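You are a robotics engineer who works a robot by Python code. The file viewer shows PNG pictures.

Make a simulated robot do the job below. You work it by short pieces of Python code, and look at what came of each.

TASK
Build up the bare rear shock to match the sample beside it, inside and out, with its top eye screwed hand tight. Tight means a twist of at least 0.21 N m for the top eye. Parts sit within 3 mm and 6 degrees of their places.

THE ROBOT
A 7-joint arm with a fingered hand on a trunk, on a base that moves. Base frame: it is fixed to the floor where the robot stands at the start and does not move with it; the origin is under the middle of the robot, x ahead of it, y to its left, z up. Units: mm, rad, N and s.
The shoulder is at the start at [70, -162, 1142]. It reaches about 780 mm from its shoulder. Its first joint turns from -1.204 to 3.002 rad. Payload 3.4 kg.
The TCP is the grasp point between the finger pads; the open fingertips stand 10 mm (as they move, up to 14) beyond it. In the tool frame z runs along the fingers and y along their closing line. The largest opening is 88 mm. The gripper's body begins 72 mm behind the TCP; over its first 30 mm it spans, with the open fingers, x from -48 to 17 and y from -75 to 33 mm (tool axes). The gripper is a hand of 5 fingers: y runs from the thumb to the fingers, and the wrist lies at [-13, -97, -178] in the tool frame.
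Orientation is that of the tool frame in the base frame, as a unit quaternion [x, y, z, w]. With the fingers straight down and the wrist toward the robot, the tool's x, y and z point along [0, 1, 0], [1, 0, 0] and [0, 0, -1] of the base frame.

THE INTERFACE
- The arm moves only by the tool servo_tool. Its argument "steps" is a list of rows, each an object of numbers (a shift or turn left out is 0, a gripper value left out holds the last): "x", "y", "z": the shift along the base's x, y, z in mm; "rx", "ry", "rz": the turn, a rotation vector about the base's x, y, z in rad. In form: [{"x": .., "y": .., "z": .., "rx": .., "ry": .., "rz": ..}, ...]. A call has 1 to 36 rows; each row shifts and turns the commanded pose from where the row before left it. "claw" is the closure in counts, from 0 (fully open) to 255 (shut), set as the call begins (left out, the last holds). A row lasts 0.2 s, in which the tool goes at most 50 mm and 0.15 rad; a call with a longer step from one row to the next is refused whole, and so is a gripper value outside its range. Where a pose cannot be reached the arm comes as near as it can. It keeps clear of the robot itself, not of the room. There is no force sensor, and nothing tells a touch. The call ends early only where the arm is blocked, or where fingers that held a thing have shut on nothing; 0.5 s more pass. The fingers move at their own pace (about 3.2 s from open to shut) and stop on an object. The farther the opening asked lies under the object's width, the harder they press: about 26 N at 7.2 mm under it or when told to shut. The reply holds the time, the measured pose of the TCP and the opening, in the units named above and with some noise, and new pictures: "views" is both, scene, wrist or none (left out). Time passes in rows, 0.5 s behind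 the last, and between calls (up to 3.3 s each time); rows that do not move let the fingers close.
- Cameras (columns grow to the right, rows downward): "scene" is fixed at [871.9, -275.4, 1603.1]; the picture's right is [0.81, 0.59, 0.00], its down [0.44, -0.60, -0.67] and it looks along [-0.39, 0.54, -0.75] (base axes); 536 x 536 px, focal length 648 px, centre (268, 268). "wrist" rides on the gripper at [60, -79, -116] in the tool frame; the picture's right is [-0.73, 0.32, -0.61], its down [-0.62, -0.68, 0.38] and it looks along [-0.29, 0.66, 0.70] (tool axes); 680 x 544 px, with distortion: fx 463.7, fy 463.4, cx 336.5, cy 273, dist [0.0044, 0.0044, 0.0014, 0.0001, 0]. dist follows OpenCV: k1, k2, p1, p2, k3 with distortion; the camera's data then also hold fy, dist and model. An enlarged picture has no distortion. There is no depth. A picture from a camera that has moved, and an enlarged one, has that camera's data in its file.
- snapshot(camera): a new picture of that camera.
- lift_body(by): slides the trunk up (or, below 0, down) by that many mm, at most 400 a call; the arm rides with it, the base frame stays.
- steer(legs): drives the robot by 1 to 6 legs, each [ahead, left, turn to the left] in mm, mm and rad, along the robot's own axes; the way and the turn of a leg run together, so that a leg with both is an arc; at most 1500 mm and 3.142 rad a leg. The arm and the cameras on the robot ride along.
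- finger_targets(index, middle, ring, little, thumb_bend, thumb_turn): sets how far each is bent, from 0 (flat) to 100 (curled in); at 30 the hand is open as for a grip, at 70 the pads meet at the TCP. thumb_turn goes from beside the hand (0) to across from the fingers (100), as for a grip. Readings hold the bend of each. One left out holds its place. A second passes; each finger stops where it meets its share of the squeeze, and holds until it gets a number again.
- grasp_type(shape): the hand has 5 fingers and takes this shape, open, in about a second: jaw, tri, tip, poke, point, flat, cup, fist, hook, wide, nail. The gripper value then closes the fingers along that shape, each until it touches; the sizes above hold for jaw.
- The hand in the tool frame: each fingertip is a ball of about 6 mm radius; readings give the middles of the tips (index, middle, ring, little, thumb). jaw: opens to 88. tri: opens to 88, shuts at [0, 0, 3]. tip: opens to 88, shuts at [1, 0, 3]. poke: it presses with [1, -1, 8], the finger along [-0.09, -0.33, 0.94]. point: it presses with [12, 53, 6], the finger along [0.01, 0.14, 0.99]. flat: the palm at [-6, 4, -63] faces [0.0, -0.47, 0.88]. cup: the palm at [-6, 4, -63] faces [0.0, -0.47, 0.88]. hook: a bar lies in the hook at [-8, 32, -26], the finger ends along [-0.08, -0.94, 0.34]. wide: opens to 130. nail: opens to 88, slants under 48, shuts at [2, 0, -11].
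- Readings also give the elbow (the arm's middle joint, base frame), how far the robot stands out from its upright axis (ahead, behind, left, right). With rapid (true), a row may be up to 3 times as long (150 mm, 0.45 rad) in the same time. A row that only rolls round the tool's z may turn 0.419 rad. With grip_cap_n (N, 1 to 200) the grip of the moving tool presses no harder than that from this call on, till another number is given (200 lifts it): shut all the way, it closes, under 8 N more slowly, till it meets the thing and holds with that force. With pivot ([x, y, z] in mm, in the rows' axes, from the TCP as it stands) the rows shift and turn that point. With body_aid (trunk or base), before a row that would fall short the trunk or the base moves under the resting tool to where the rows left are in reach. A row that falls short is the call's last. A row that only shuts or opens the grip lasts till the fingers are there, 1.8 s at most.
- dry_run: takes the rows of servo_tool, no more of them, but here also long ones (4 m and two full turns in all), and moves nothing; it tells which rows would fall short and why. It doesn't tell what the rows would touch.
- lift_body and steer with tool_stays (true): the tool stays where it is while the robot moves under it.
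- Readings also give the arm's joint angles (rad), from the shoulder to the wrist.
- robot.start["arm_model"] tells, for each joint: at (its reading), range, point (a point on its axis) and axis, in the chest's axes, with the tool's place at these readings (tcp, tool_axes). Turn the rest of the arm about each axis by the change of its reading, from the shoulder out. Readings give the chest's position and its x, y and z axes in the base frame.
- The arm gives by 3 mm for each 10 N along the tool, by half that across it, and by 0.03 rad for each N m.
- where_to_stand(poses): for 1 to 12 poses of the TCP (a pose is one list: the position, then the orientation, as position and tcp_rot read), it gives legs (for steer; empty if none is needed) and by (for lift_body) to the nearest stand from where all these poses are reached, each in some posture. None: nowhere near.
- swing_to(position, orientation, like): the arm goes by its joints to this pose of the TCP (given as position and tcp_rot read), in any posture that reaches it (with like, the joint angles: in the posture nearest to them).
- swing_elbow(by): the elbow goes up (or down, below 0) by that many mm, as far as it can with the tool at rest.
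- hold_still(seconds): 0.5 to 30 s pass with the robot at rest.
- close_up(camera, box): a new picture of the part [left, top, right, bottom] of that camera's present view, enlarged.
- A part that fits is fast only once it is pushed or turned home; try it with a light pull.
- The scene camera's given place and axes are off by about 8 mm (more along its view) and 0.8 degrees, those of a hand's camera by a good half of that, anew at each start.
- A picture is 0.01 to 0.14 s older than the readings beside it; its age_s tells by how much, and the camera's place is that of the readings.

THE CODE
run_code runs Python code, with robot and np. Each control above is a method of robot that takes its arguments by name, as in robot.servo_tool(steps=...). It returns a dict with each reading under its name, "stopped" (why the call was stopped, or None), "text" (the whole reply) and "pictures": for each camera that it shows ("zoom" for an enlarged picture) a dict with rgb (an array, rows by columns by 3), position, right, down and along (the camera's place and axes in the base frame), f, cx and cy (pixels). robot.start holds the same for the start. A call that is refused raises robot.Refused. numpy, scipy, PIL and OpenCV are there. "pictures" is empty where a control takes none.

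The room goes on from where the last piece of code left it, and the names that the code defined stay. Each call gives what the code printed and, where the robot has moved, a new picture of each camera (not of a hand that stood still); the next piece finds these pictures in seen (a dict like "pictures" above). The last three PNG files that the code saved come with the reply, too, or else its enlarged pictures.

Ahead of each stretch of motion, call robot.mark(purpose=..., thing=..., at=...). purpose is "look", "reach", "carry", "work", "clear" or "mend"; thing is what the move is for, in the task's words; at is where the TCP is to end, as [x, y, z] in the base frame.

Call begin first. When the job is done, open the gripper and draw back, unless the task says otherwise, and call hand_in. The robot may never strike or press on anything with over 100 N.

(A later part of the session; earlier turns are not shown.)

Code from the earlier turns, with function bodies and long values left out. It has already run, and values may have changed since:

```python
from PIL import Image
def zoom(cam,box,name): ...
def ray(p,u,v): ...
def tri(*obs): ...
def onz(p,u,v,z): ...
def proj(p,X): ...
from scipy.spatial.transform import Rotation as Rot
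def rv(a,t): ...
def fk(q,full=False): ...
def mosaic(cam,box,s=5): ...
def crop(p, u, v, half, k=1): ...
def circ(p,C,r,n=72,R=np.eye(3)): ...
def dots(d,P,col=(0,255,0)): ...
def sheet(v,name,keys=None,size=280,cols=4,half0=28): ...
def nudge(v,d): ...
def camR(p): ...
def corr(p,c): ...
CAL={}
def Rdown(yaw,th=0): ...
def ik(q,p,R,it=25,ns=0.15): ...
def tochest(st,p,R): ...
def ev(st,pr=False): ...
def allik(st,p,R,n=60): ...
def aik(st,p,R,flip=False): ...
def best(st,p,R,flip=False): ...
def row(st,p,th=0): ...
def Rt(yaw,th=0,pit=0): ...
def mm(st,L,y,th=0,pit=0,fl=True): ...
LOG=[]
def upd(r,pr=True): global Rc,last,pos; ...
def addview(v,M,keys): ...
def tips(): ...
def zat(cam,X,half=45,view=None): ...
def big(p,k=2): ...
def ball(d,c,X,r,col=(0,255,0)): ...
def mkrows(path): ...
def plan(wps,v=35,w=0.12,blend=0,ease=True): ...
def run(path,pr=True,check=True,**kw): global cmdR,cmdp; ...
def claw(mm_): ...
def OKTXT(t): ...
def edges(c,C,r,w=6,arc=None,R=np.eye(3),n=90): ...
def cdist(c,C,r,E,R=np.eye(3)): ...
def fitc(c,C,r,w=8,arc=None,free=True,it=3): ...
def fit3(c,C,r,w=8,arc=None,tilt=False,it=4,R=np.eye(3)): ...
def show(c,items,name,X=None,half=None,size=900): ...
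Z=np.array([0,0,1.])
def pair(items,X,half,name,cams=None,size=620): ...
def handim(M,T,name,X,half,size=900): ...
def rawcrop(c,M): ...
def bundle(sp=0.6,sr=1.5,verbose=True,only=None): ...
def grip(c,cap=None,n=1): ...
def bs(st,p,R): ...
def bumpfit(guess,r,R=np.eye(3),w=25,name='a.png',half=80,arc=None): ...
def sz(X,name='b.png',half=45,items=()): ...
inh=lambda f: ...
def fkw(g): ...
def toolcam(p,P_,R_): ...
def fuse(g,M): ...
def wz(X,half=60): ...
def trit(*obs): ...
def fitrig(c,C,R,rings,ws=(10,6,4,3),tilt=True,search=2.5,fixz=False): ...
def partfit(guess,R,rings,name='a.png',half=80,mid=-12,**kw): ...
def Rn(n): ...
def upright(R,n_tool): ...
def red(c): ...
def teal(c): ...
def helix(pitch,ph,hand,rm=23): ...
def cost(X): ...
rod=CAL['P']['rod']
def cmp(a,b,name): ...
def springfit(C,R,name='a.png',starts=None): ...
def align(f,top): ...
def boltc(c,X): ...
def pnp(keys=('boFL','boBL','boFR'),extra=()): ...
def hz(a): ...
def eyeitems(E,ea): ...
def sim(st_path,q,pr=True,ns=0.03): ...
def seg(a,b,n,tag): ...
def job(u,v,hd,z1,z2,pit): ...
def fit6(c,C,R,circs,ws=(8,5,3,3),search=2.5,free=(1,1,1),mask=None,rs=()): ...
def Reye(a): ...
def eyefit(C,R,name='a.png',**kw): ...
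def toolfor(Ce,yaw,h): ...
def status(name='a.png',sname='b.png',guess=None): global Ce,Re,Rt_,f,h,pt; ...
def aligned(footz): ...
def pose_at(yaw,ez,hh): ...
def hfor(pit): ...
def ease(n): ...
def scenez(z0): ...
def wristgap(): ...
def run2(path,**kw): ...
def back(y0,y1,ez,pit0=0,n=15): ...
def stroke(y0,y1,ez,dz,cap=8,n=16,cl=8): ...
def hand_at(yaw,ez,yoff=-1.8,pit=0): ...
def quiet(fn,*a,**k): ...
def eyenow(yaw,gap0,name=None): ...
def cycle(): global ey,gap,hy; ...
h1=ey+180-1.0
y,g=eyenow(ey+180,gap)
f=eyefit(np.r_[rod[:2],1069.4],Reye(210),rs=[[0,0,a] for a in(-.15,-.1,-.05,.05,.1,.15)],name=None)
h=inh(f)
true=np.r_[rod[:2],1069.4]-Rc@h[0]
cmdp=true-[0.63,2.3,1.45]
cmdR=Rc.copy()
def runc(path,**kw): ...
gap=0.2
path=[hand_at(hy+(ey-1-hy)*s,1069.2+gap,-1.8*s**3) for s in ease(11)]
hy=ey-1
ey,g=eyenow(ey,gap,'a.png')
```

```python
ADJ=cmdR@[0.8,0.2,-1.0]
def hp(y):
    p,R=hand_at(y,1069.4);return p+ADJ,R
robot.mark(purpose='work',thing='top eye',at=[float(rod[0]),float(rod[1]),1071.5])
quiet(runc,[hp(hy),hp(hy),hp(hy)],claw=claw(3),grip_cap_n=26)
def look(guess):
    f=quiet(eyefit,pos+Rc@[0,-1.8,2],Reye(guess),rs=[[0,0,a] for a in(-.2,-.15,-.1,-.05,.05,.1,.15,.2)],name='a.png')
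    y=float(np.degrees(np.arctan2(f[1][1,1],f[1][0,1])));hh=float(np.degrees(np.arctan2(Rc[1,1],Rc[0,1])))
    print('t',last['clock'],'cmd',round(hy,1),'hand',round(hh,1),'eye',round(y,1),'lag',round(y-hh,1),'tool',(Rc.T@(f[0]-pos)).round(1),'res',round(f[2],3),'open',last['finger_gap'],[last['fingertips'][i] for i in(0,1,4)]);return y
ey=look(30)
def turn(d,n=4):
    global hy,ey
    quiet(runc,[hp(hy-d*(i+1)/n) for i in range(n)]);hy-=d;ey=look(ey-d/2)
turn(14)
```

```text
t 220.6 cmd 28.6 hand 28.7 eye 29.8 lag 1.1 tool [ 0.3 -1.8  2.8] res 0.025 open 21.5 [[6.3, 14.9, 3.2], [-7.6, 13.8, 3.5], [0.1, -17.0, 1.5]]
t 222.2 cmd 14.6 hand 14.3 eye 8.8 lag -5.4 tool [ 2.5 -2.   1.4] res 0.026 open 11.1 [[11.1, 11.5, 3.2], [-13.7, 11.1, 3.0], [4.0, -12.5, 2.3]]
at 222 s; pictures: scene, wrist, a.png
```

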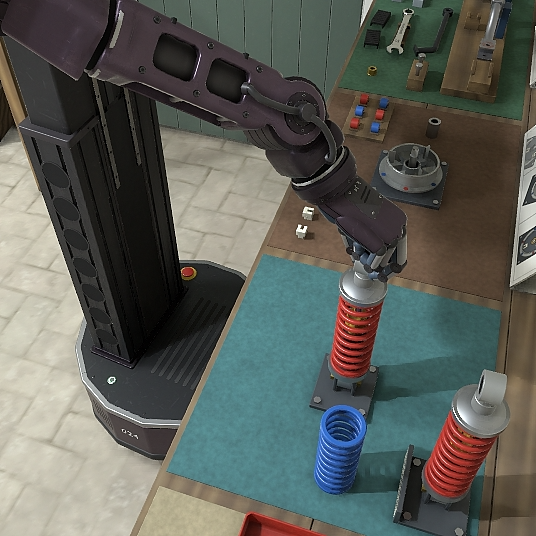

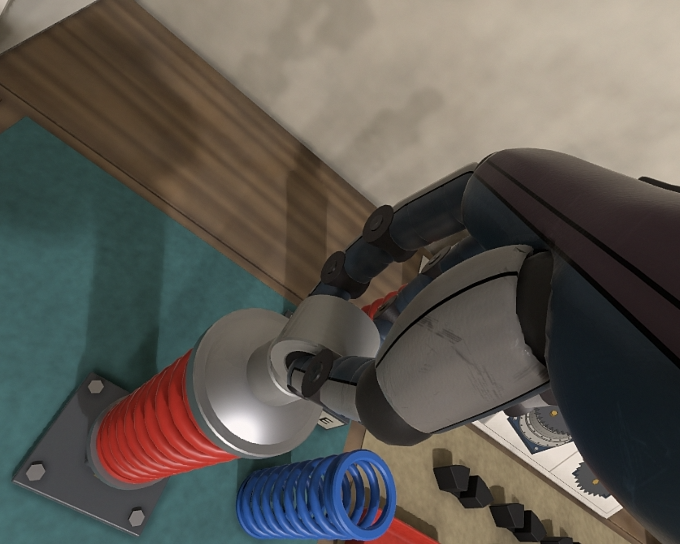

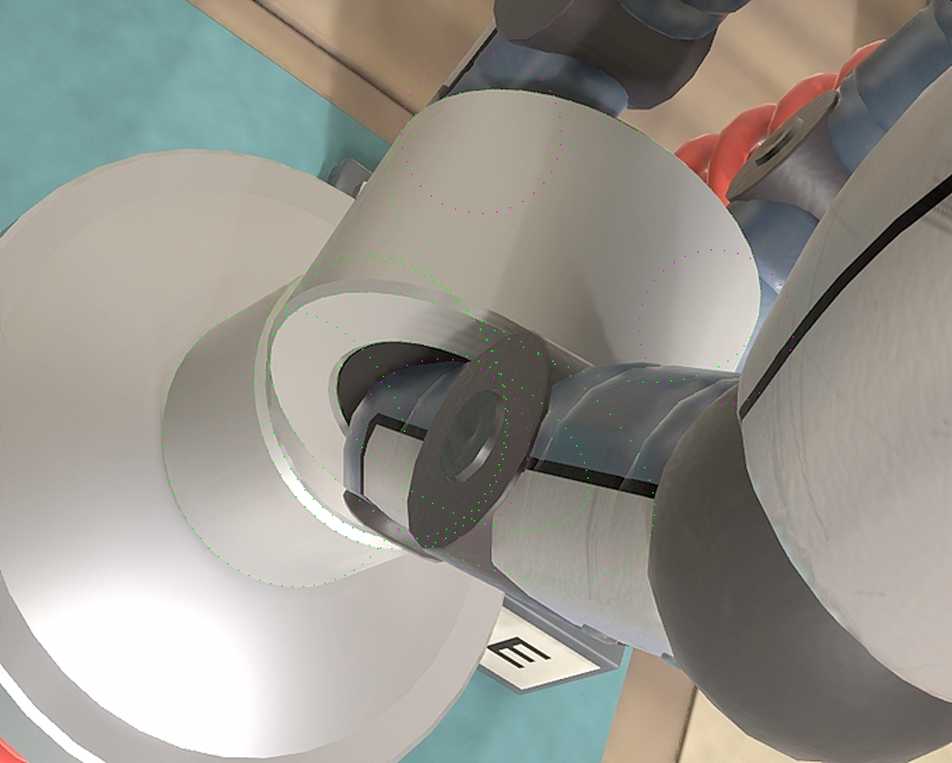

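```python
robot.mark(purpose='mend',thing='top eye',at=[float(rod[0]),float(rod[1]),1071.5])
quiet(runc,[hp(hy),hp(11),hp(8)],claw=claw(29),grip_cap_n=12);hy=8.
ey=look(9);print(scenez(1069.3))
robot.mark(purpose='work',thing='top eye',at=[float(rod[0]),float(rod[1]),1071.5])
quiet(grip,claw(7),12,2);ey=look(ey)
turn(12)
```

```text
t 223.9 cmd 8.0 hand 8.2 eye 26.5 lag 18.3 tool [-0.9  1.   6.3] res 0.06 open 31.6 [[7.1, 21.6, 2.6], [-8.2, 21.1, 3.1], [1.0, -20.7, 1.6]]
[(np.float64(0.02), np.float64(0.15), 0.08, 83)]
t 225.3 cmd 8.0 hand 8.2 eye 21.8 lag 13.6 tool [ 1.4 -0.6  2.4] res 0.027 open 21.4 [[6.7, 11.8, 1.4], [-6.7, 15.6, 1.9], [0.1, -11.5, 1.0]]
t 226.4 cmd -4.0 hand -3.9 eye 7.9 lag 11.8 tool [ 1.9 -1.7  2. ] res 0.026 open 18.1 [[7.3, 10.4, 1.4], [-8.2, 14.9, 3.4], [-0.4, -13.2, 1.7]]
at 226 s; pictures: scene, wrist, a.png
```

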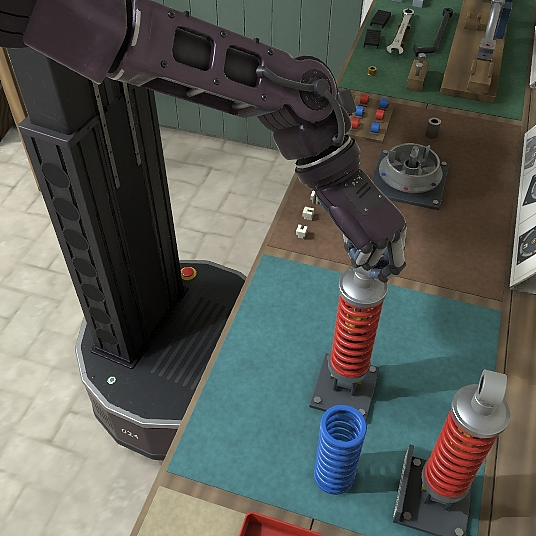

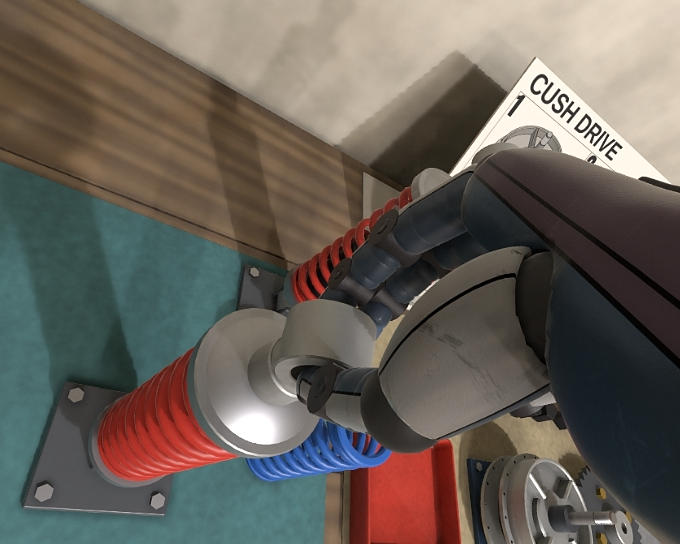

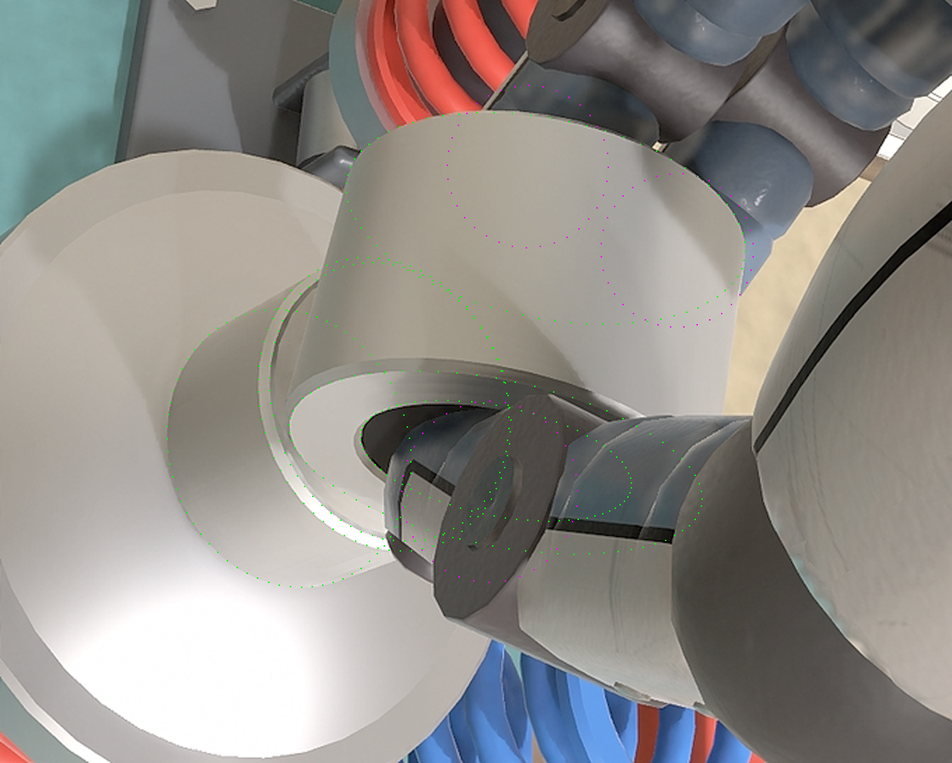

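```python
import inspect
ey=look(8)
sz(np.r_[rod[:2],1060],'b.png',40)
r=robot.snapshot(camera='wrist')
from PIL import Image
Image.fromarray(r['pictures']['wrist']['rgb']).save('c.png')
```

```text
t 226.4 cmd -4.0 hand -3.9 eye 7.9 lag 11.8 tool [ 1.9 -1.7  2. ] res 0.026 open 18.1 [[7.3, 10.4, 1.4], [-8.2, 14.9, 3.4], [-0.4, -13.2, 1.7]]
at 226 s; pictures: a.png, b.png, c.png
```

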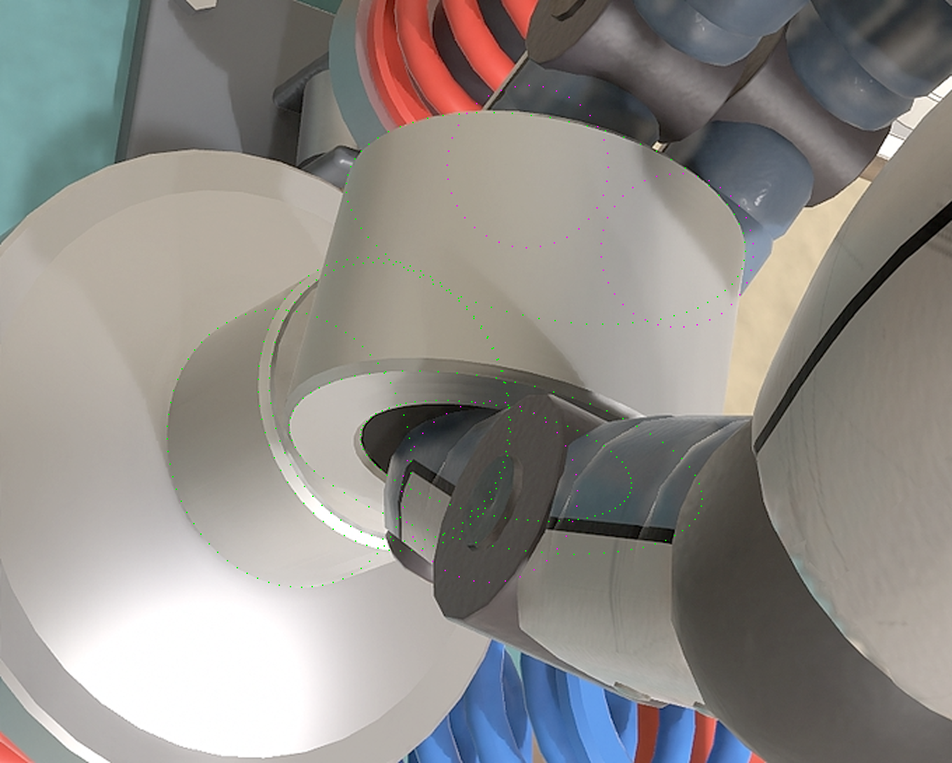

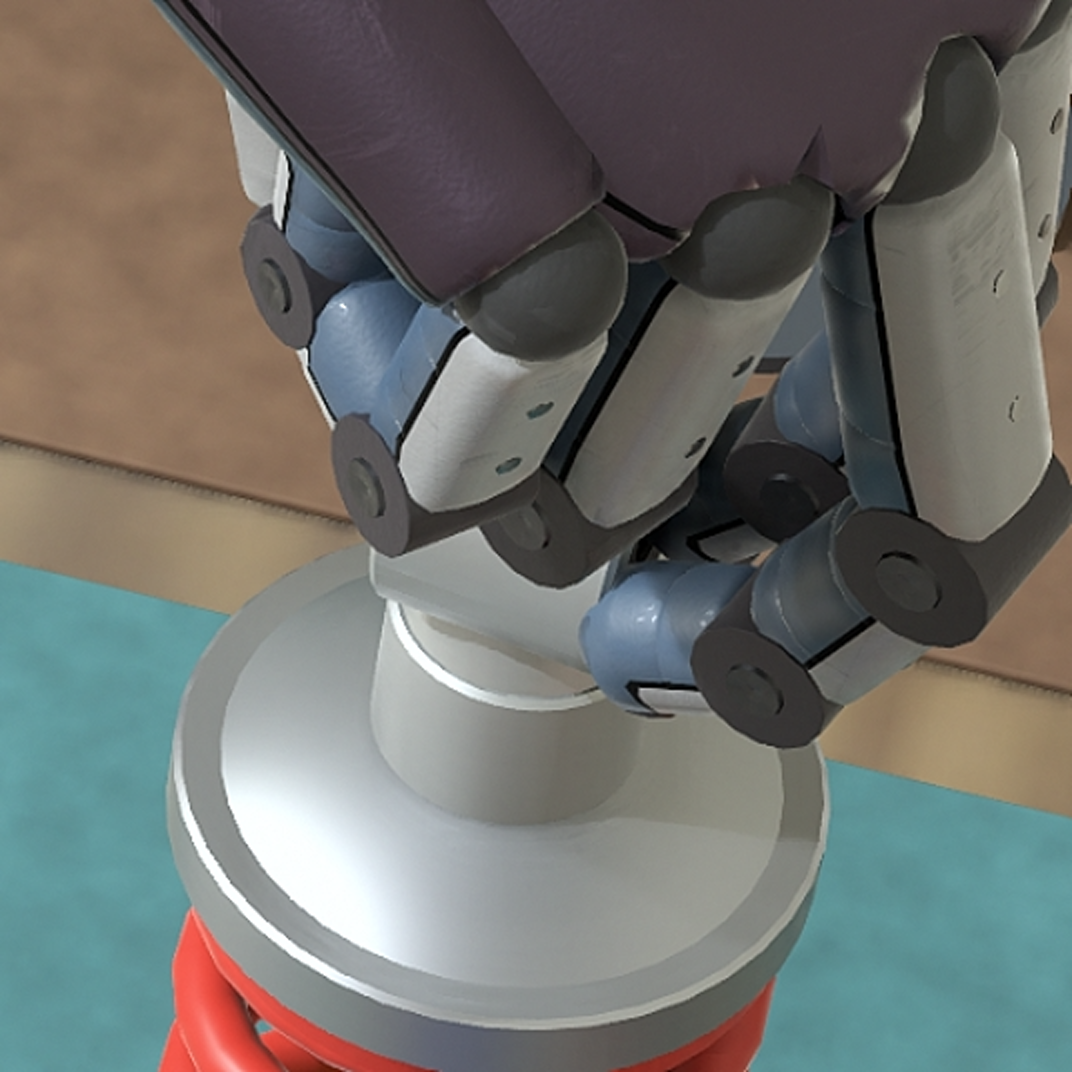

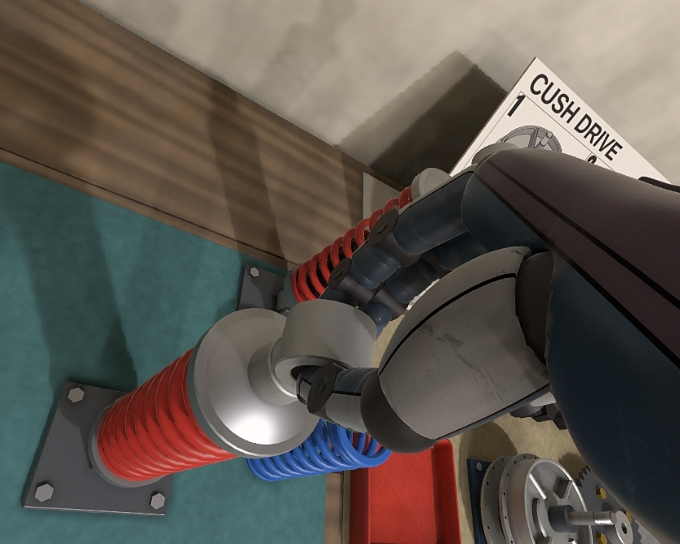

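```python
robot.mark(purpose='work',thing='top eye',at=[float(v) for v in hp(hy-10)[0]])
turn(10)
print(last['joint angles'], last['bend'], last['position'])
print(scenez(1069.3))
```

```text
t 227.6 cmd -14.0 hand -14.0 eye -1.8 lag 12.1 tool [ 1.7 -1.8  1.8] res 0.025 open 18.0 [[5.7, 9.8, 2.3], [-8.2, 14.9, 3.4], [-0.4, -13.2, 1.7]]
[1.25, 1.066, -1.819, 1.758, 0.543, -0.977, 1.618] [69.0, 62.0, 100.0, 100.0, 62.0, 100.0] [683.7, 184.0, 1071.3]
[(np.float64(-0.05), np.float64(0.11), 0.048, 84)]
at 228 s; pictures: scene, wrist, a.png
```

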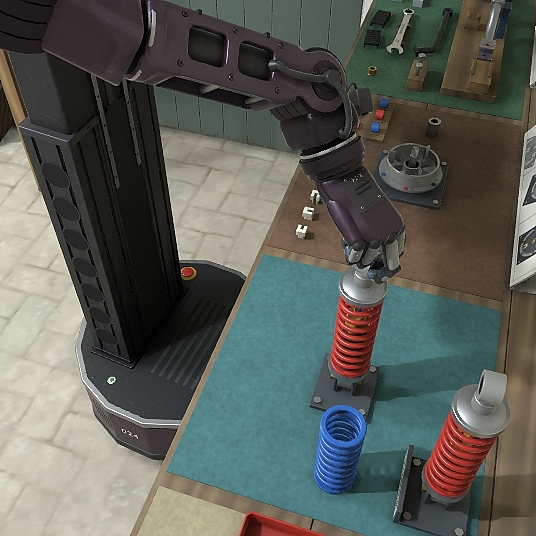

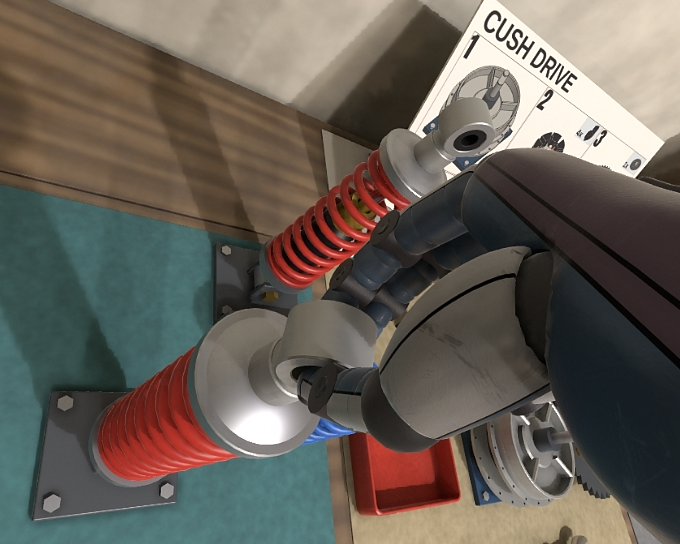

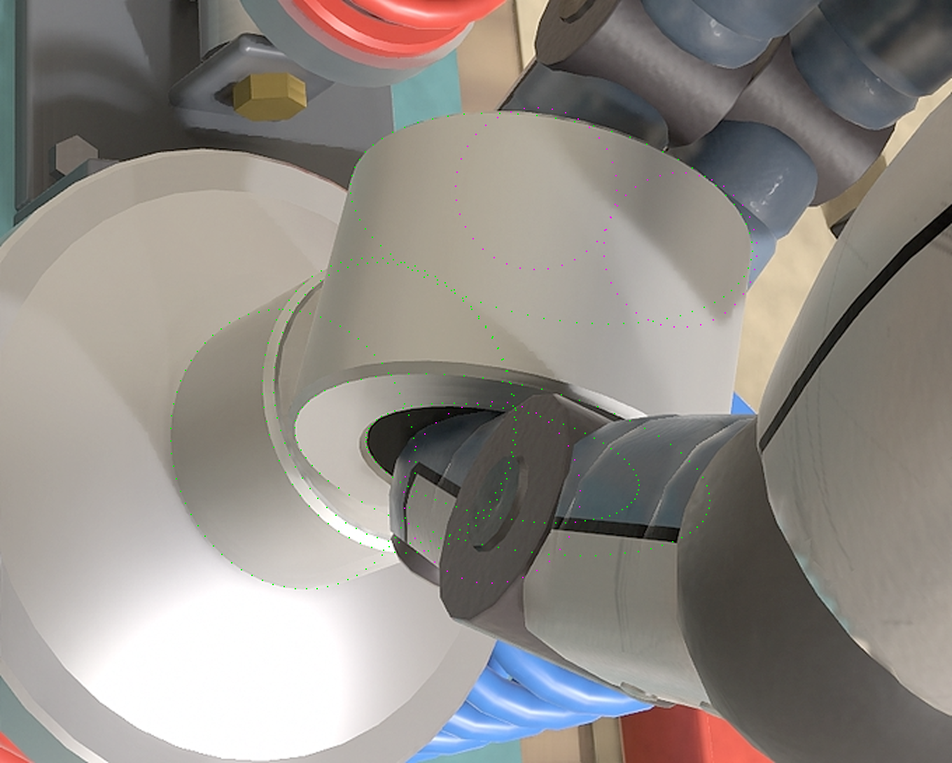

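```python
for k in range(3):
    e0=ey
    turn(15,n=3)
    print(last['joint angles'], last['bend'], last['position'])
    if e0-ey<11: break
print(scenez(1069.3))
```

```text
t 228.6 cmd -29.0 hand -28.9 eye -15.7 lag 13.2 tool [ 1.7 -2.   1.6] res 0.025 open 18.0 [[5.7, 9.8, 2.3], [-8.2, 14.9, 3.4], [-1.4, -13.3, 2.1]]
[1.22, 1.005, -1.766, 1.74, 0.572, -1.187, 1.817] [69.0, 62.0, 100.0, 100.0, 62.0, 100.0] [682.3, 183.2, 1070.5]
t 229.5 cmd -44.0 hand -43.9 eye -28.7 lag 15.3 tool [ 2.2 -2.1  1.7] res 0.025 open 16.5 [[6.9, 9.0, 0.8], [-6.8, 14.8, 2.9], [-0.5, -13.0, 2.3]]
[1.25, 0.929, -1.791, 1.691, 0.653, -1.353, 2.028] [70.0, 62.0, 100.0, 100.0, 63.0, 100.0] [682.5, 182.8, 1071.0]
t 230.5 cmd -59.0 hand -58.7 eye -38.9 lag 19.8 tool [ 2.7 -2.7  0.4] res 0.027 open 16.5 [[6.9, 9.0, 0.8], [-7.1, 15.6, 5.0], [-0.9, -12.3, 2.1]]
[1.382, 0.824, -1.976, 1.606, 0.833, -1.415, 2.276] [70.0, 60.0, 100.0, 100.0, 63.0, 100.0] [681.3, 182.0, 1069.7]
[(np.float64(-0.16), np.float64(0.12), 0.087, 83)]
at 230 s; pictures: scene, wrist, a.png
```

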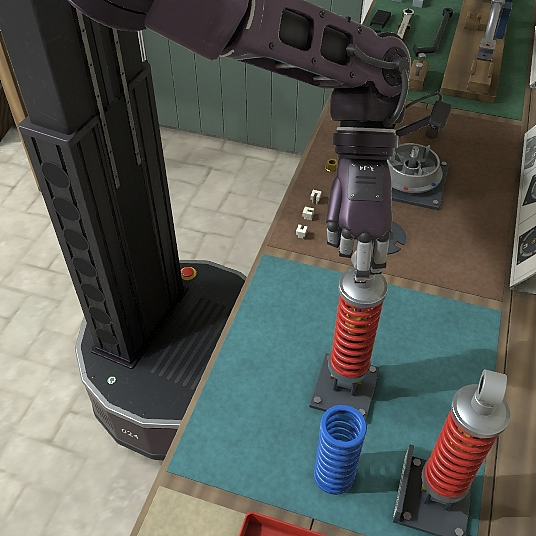

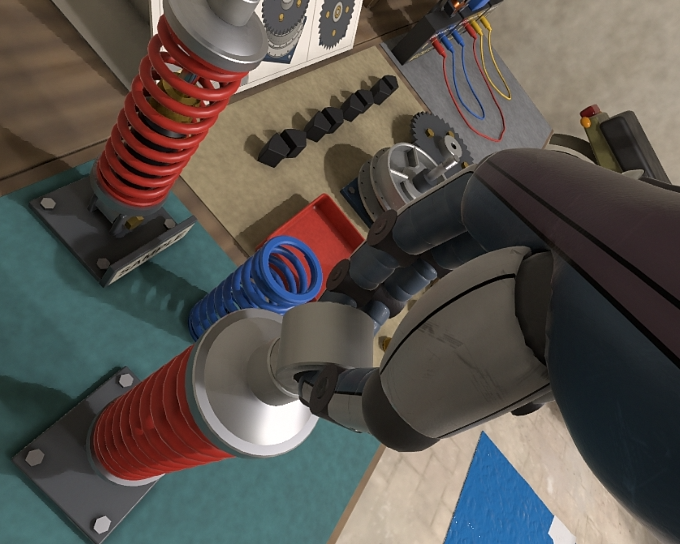

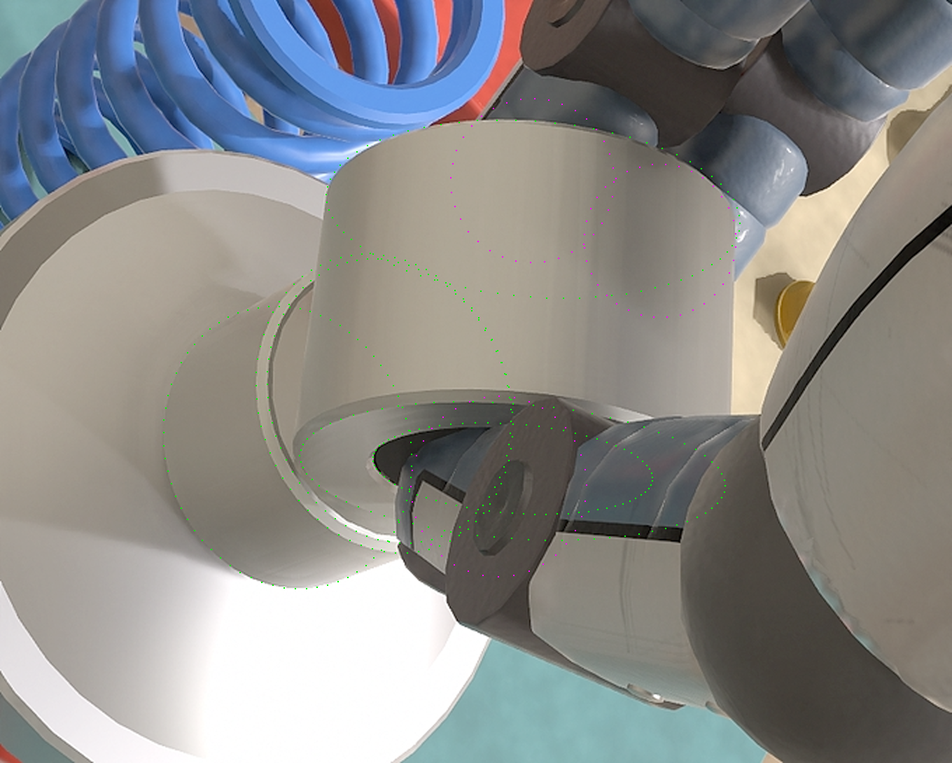

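```python
def avgread(n=12):
    Q=[];P=[];J=[]
    for i in range(n):
        r=robot.snapshot(camera='wrist')
        if 'tcp_rot' not in r: print(r.keys(), r['text']); return
        Q.append(r['tcp_rot']);P.append(r['position']);J.append(r['joint angles'])
    R=Rot.from_quat(Q); e=np.degrees((R*Rot.from_matrix(cmdR).inv()).as_rotvec())
    print('clock',r['clock'],'rot err',e.mean(0).round(3),'+-',(e.std(0)/np.sqrt(n)).round(3),'pos err',(np.mean(P,0)-cmdp).round(2))
    return e.mean(0)
avgread()
print(last['text'])
for y in(-70,-75,-80,-85,-90):
    print(y,robot.dry_run(steps=mkrows([hp(a) for a in np.linspace(hy,y,6)[1:]]))['text'][:200])
```

```text
dict_keys(['stopped', 'text', 'taken', 'pictures']) taken
clock: 230.5
position: [681.3, 182.0, 1069.7]
tcp_rot: [0.963, 0.27, 0.002, 0.001]
finger_gap: 16.5
shape: tri
bend: [70.0, 60.0, 100.0, 100.0, 63.0, 100.0]
fingertips: [[6.9, 9.0, 0.8], [-7.1, 15.6, 5.0], [-20.7, -4.3, -55.2], [-30.6, -4.9, -59.9], [-0.9, -12.3, 2.1]]
joint angles: [1.382, 0.824, -1.976, 1.606, 0.833, -1.415, 2.276]
elbow: [485.7, 83.0, 1387.5]
joints allow a turn about the tool's z of: [1.047, -1.571]
trunk travel left (down, up): [-926.0, 14.0]
robot x, y, heading: [124.4, 392.6, 0.194]
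stands out: [548.0, 261.0, 261.0, 448.0]
chest position: [126.5, 386.8, 1440.0]
chest axes: [[0.981, 0.1938, -0.0006], [-0.1938, 0.981, 0.0025], [0.0011, -0.0023, 1.0]]
-70 every row is in reach
fingertips at the last pose, as now bent (base frame): [[692.0, 179.0, 1071.0], [681.0, 167.0, 1068.0], [661.0, 181.0, 1127.0], [651.0, 179.0, 1131.0], [677.0, 197.0, 1070.0]]
-75 every row is in reach
fingertips at the last pose, as now bent (base frame): [[691.0, 178.0, 1071.0], [680.0, 167.0, 1068.0], [661.0, 183.0, 1127.0], [651.0, 181.0, 1131.0], [678.0, 197.0, 1070.0]]
-80 every row is in reach
fingertips at the last pose, as now bent (base frame): [[691.0, 177.0, 1071.0], [678.0, 168.0, 1068.0], [661.0, 185.0, 1127.0], [650.0, 184.0, 1131.0], [679.0, 197.0, 1070.0]]
-85 every row is in reach
fingertips at the last pose, as now bent (base frame): [[690.0, 176.0, 1071.0], [676.0, 168.0, 1068.0], [660.0, 187.0, 1127.0], [650.0, 187.0, 1131.0], [680.0, 198.0, 1070.0]]
-90 every row is in reach
fingertips at the last pose, as now bent (base frame): [[689.0, 176.0, 1071.0], [675.0, 169.0, 1068.0], [660.0, 189.0, 1127.0], [650.0, 190.0, 1131.0], [681.0, 198.0, 1070.0]]
at 230 s; pictures: scene, wrist
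```

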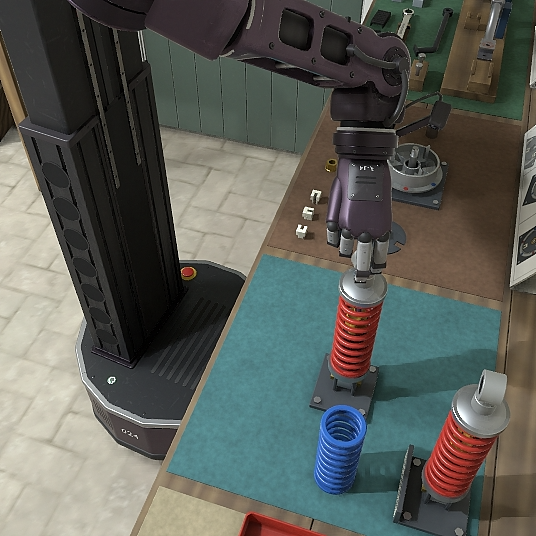

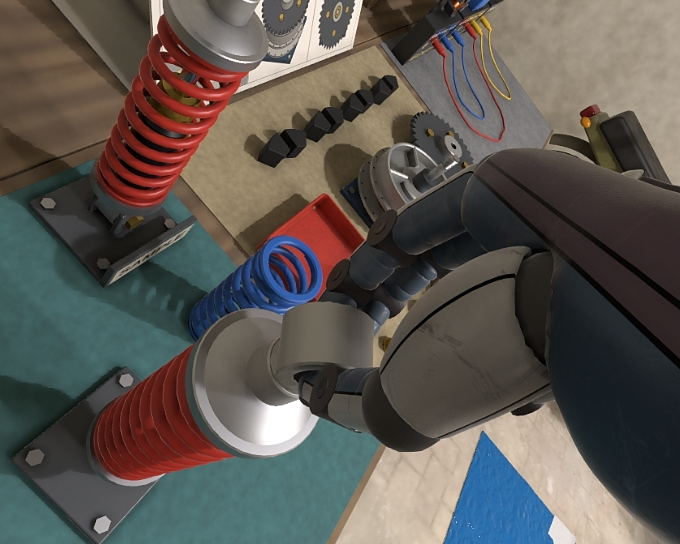

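```python
def turnc(d,cap,n=3):
    global hy,ey
    quiet(runc,[hp(hy-d*(i+1)/n) for i in range(n)],claw=claw(7),grip_cap_n=cap);hy-=d;ey=look(ey-d/2)
    print('  roterr',np.degrees(Rot.from_matrix(Rc@cmdR.T).as_rotvec()).round(2),'poserr',(pos-cmdp).round(1),last['bend'])
turnc(10,17)
```

```text
t 231.4 cmd -69.0 hand -68.7 eye -48.1 lag 20.6 tool [ 2.4 -1.5  1.5] res 0.025 open 15.3 [[5.7, 9.7, 0.5], [-8.6, 16.5, 3.1], [-1.4, -11.5, 0.6]]
  roterr [-0.41 -0.31  0.32] poserr [-0.2  1.4 -1.6] [70.0, 61.0, 100.0, 100.0, 63.0, 100.0]
at 231 s; pictures: scene, wrist, a.png
```

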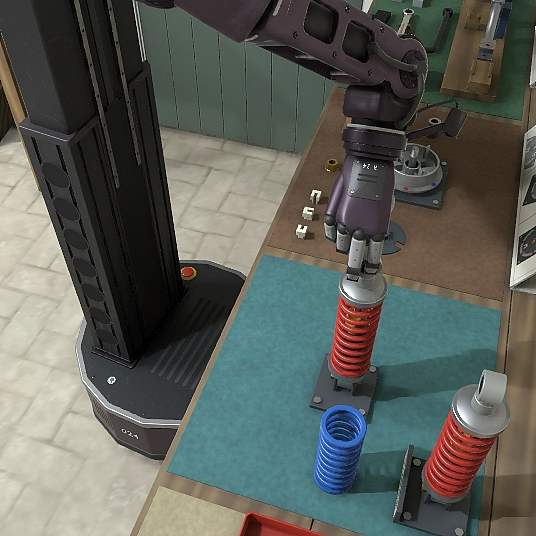

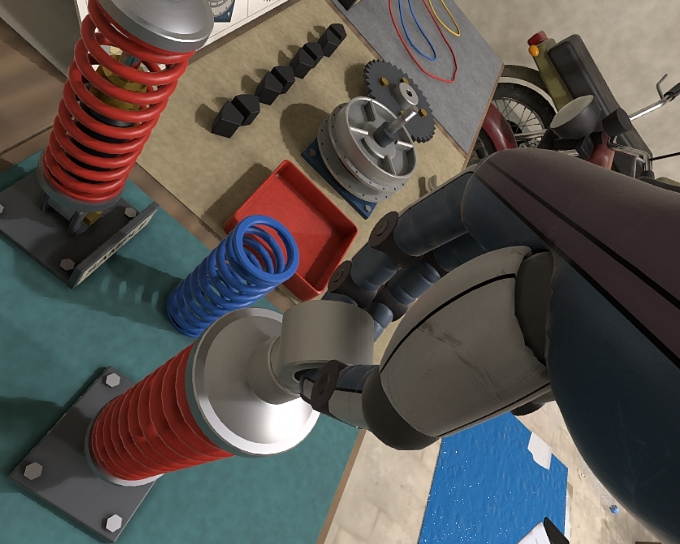

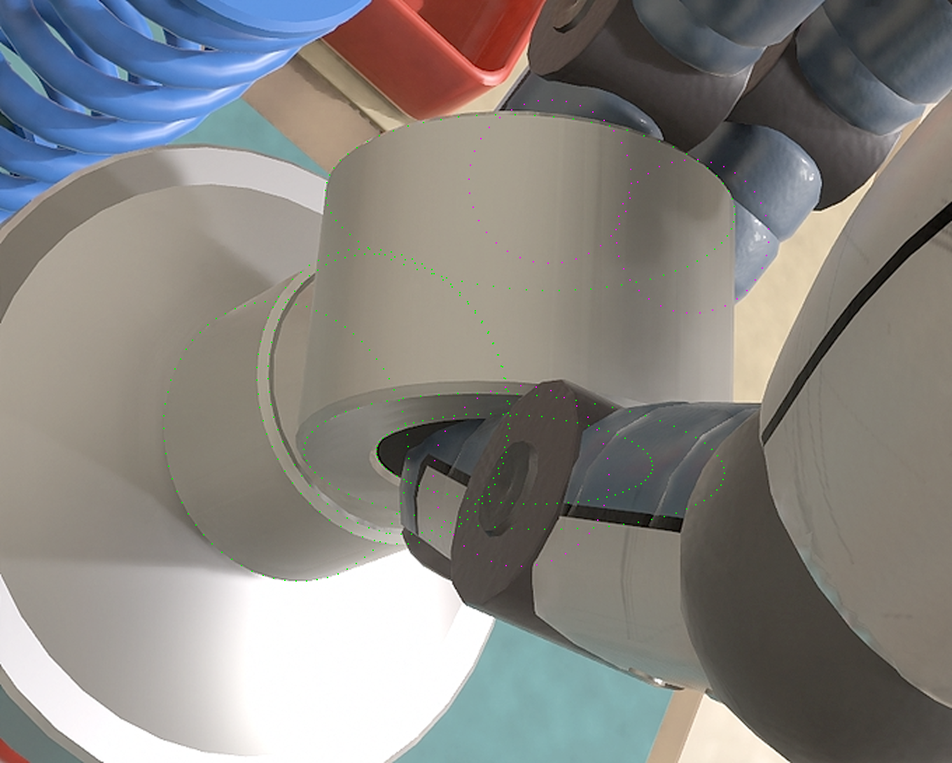

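```python
robot.mark(purpose='work',thing='top eye',at=[float(v) for v in hp(hy-12)[0]])
turnc(12,23)
print(last['joint angles'], last["joints allow a turn about the tool's z of"] if "joints allow a turn about the tool's z of" in last else '')
sz(np.r_[rod[:2],1060],'b.png',40)
```

```text
t 232.6 cmd -81.0 hand -80.7 eye -55.5 lag 25.3 tool [ 3.7 -1.2  1.5] res 0.024 open 14.1 [[8.2, 9.0, 1.3], [-8.9, 14.4, 4.1], [-0.8, -11.0, 1.6]]
  roterr [-0.21 -0.25  0.29] poserr [-2.4  1.4 -1.3] [70.0, 63.0, 100.0, 100.0, 63.0, 100.0]
[1.527, 0.653, -2.225, 1.438, 1.192, -1.408, 2.571] [0.698, -1.92]
at 233 s; pictures: scene, wrist, a.png, b.png
```

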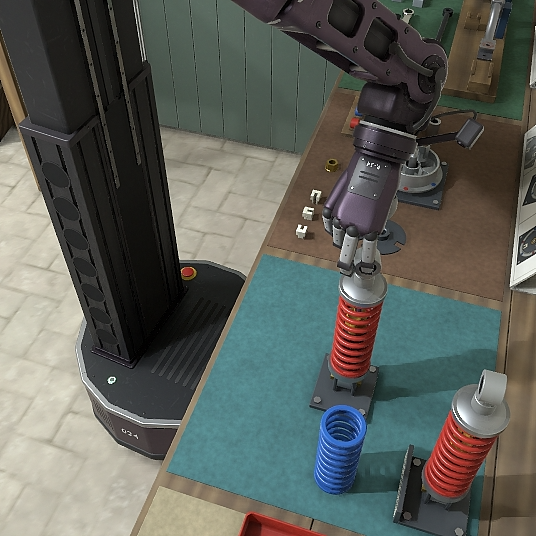

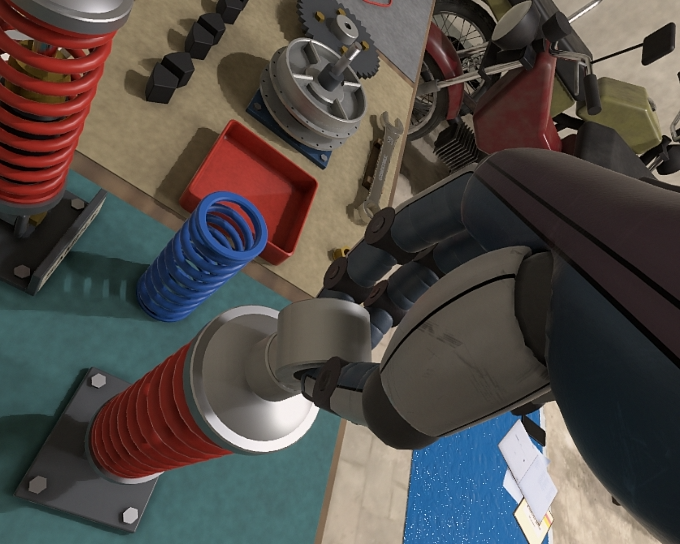

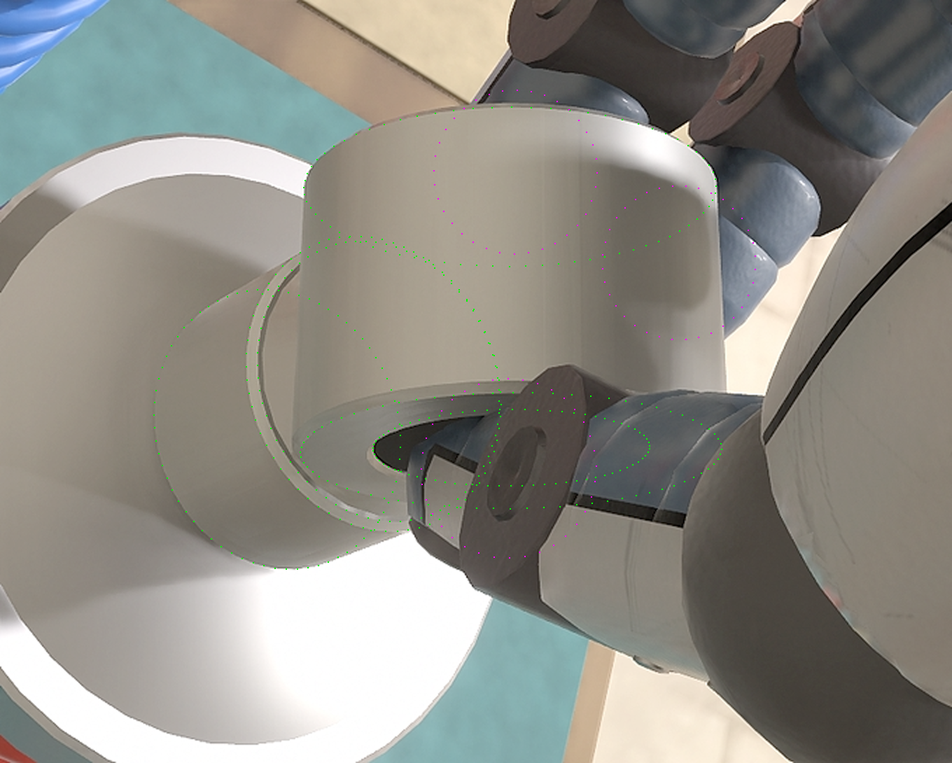

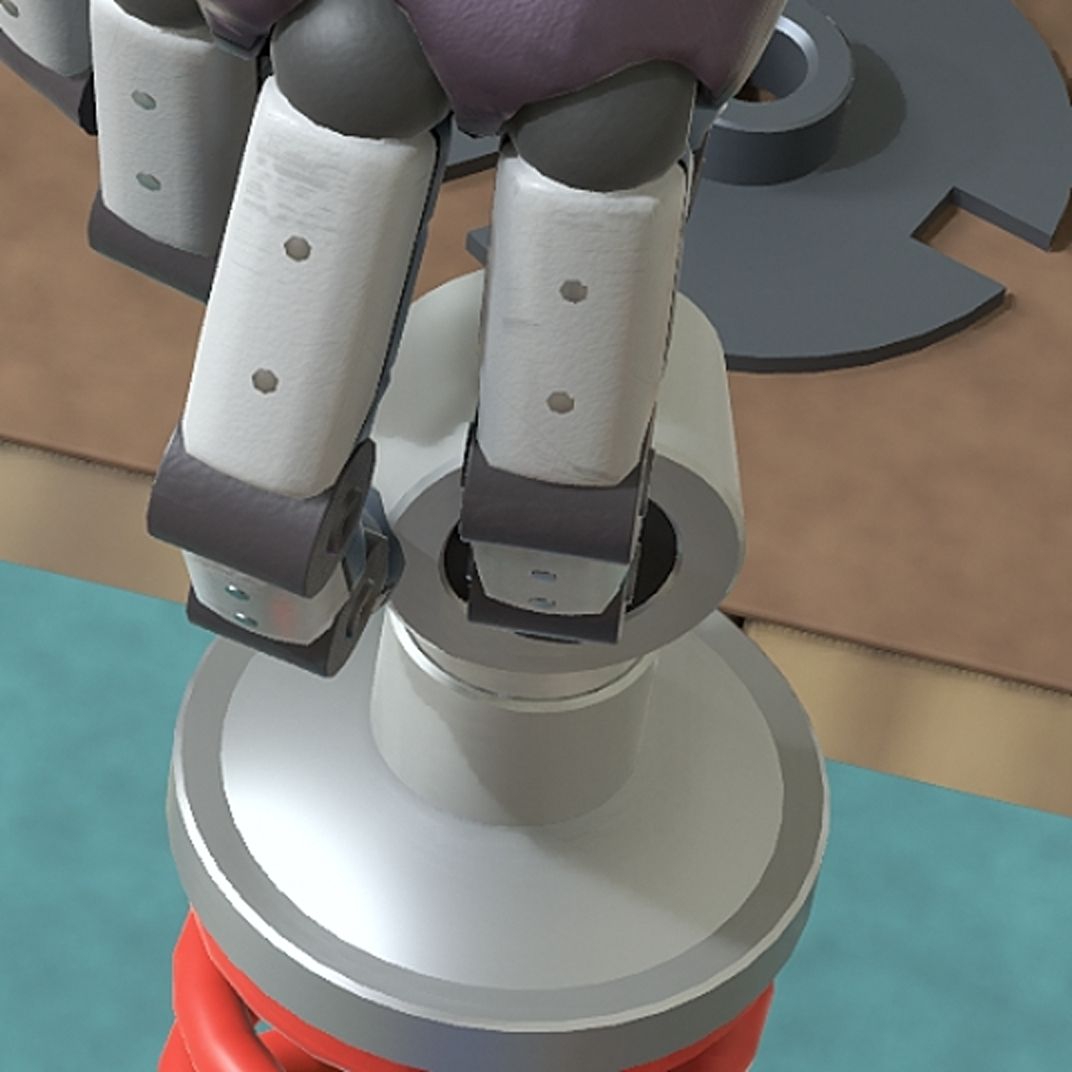

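```python
A=[]
for i in range(8):
    p=robot.snapshot(camera='wrist')['pictures']['wrist']
    A.append(np.r_[p['position'],p['right'],p['down'],p['along']])
np.set_printoptions(linewidth=200,suppress=True,precision=4)
print(np.array(A)); print({k:v for k,v in p.items() if k!='rgb'})
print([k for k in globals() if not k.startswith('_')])
print(CAL.keys() if isinstance(CAL,dict) else CAL)
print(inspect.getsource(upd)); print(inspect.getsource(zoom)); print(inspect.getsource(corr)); print(ADJ)
```

```text
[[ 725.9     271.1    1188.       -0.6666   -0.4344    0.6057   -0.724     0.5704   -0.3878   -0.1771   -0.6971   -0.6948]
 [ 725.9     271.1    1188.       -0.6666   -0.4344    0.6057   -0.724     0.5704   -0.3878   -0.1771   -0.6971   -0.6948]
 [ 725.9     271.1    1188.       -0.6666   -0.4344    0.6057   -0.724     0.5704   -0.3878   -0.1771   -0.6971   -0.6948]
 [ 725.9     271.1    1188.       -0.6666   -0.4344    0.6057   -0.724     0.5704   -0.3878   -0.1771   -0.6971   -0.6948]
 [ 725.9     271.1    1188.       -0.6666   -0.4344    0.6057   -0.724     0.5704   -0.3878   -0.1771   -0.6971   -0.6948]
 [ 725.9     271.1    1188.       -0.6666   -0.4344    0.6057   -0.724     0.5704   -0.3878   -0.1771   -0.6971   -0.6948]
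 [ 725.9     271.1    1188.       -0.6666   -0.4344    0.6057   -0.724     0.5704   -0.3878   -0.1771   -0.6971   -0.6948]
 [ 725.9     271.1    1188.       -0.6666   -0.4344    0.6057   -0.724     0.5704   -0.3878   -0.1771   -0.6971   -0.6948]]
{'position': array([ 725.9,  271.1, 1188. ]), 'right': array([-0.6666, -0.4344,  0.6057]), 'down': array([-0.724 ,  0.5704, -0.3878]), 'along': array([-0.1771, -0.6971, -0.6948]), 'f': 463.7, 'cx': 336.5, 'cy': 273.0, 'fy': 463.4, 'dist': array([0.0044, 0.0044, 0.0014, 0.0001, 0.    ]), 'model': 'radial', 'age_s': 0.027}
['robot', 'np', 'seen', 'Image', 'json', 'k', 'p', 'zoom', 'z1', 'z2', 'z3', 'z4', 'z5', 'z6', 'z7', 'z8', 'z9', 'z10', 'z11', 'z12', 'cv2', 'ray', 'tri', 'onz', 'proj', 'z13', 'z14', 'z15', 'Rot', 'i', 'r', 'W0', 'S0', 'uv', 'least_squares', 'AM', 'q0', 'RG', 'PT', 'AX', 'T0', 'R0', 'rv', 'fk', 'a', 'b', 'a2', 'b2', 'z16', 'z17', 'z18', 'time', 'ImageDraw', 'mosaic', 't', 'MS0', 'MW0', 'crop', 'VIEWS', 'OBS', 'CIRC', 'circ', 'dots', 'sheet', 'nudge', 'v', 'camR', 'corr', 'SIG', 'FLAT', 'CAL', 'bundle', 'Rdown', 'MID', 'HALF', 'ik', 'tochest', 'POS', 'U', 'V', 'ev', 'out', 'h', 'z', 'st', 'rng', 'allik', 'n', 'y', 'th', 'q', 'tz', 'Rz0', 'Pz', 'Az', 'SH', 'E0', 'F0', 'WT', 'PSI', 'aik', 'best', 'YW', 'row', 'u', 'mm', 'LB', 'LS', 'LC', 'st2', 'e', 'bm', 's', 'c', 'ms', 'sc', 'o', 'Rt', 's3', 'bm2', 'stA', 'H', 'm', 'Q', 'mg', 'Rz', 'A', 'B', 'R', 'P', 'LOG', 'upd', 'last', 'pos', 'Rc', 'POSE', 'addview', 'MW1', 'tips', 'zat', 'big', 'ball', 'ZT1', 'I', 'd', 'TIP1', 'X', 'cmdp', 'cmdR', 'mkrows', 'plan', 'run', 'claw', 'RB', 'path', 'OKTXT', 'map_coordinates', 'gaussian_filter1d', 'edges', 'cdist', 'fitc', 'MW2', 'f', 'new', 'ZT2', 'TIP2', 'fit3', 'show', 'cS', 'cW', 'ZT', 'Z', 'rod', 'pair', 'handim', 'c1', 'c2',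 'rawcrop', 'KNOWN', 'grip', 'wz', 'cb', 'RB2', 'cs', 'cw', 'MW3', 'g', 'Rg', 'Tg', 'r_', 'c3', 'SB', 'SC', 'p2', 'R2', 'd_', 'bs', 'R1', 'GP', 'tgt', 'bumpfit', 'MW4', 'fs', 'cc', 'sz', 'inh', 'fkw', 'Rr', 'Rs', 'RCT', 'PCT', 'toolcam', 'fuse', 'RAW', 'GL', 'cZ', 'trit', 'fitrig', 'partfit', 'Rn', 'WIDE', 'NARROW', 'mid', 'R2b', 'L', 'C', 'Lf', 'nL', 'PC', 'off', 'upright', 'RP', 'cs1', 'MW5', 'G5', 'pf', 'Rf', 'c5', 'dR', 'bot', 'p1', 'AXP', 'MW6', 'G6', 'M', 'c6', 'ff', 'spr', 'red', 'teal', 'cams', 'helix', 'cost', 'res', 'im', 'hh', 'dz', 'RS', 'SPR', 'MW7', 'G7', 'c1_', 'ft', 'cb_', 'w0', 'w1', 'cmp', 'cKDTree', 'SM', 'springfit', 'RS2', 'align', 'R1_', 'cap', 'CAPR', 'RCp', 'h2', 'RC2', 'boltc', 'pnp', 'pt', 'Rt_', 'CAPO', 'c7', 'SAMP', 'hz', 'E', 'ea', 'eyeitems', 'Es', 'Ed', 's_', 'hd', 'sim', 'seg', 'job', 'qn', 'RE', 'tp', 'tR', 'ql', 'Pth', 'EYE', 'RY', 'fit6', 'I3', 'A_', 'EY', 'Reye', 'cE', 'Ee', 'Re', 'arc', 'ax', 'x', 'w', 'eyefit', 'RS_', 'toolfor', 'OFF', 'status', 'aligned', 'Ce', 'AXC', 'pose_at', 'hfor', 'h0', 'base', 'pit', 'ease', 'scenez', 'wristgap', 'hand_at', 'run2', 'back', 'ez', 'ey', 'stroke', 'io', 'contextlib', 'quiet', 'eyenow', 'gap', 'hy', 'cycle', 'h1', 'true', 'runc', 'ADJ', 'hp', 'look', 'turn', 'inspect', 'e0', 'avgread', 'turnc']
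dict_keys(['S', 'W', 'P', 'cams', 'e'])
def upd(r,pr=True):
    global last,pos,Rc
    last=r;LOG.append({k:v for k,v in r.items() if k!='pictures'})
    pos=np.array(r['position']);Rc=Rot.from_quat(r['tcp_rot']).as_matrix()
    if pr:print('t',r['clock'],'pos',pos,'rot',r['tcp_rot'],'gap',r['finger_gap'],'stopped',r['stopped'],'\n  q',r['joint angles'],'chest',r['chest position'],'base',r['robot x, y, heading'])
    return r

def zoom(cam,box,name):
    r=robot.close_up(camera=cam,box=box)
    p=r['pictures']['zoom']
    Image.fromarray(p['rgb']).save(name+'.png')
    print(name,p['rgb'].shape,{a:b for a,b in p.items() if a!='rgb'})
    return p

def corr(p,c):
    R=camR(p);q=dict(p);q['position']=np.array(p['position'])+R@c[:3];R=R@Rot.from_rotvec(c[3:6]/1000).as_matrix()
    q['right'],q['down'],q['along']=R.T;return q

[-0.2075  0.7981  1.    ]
at 233 s; pictures: none, as the robot has not moved
```

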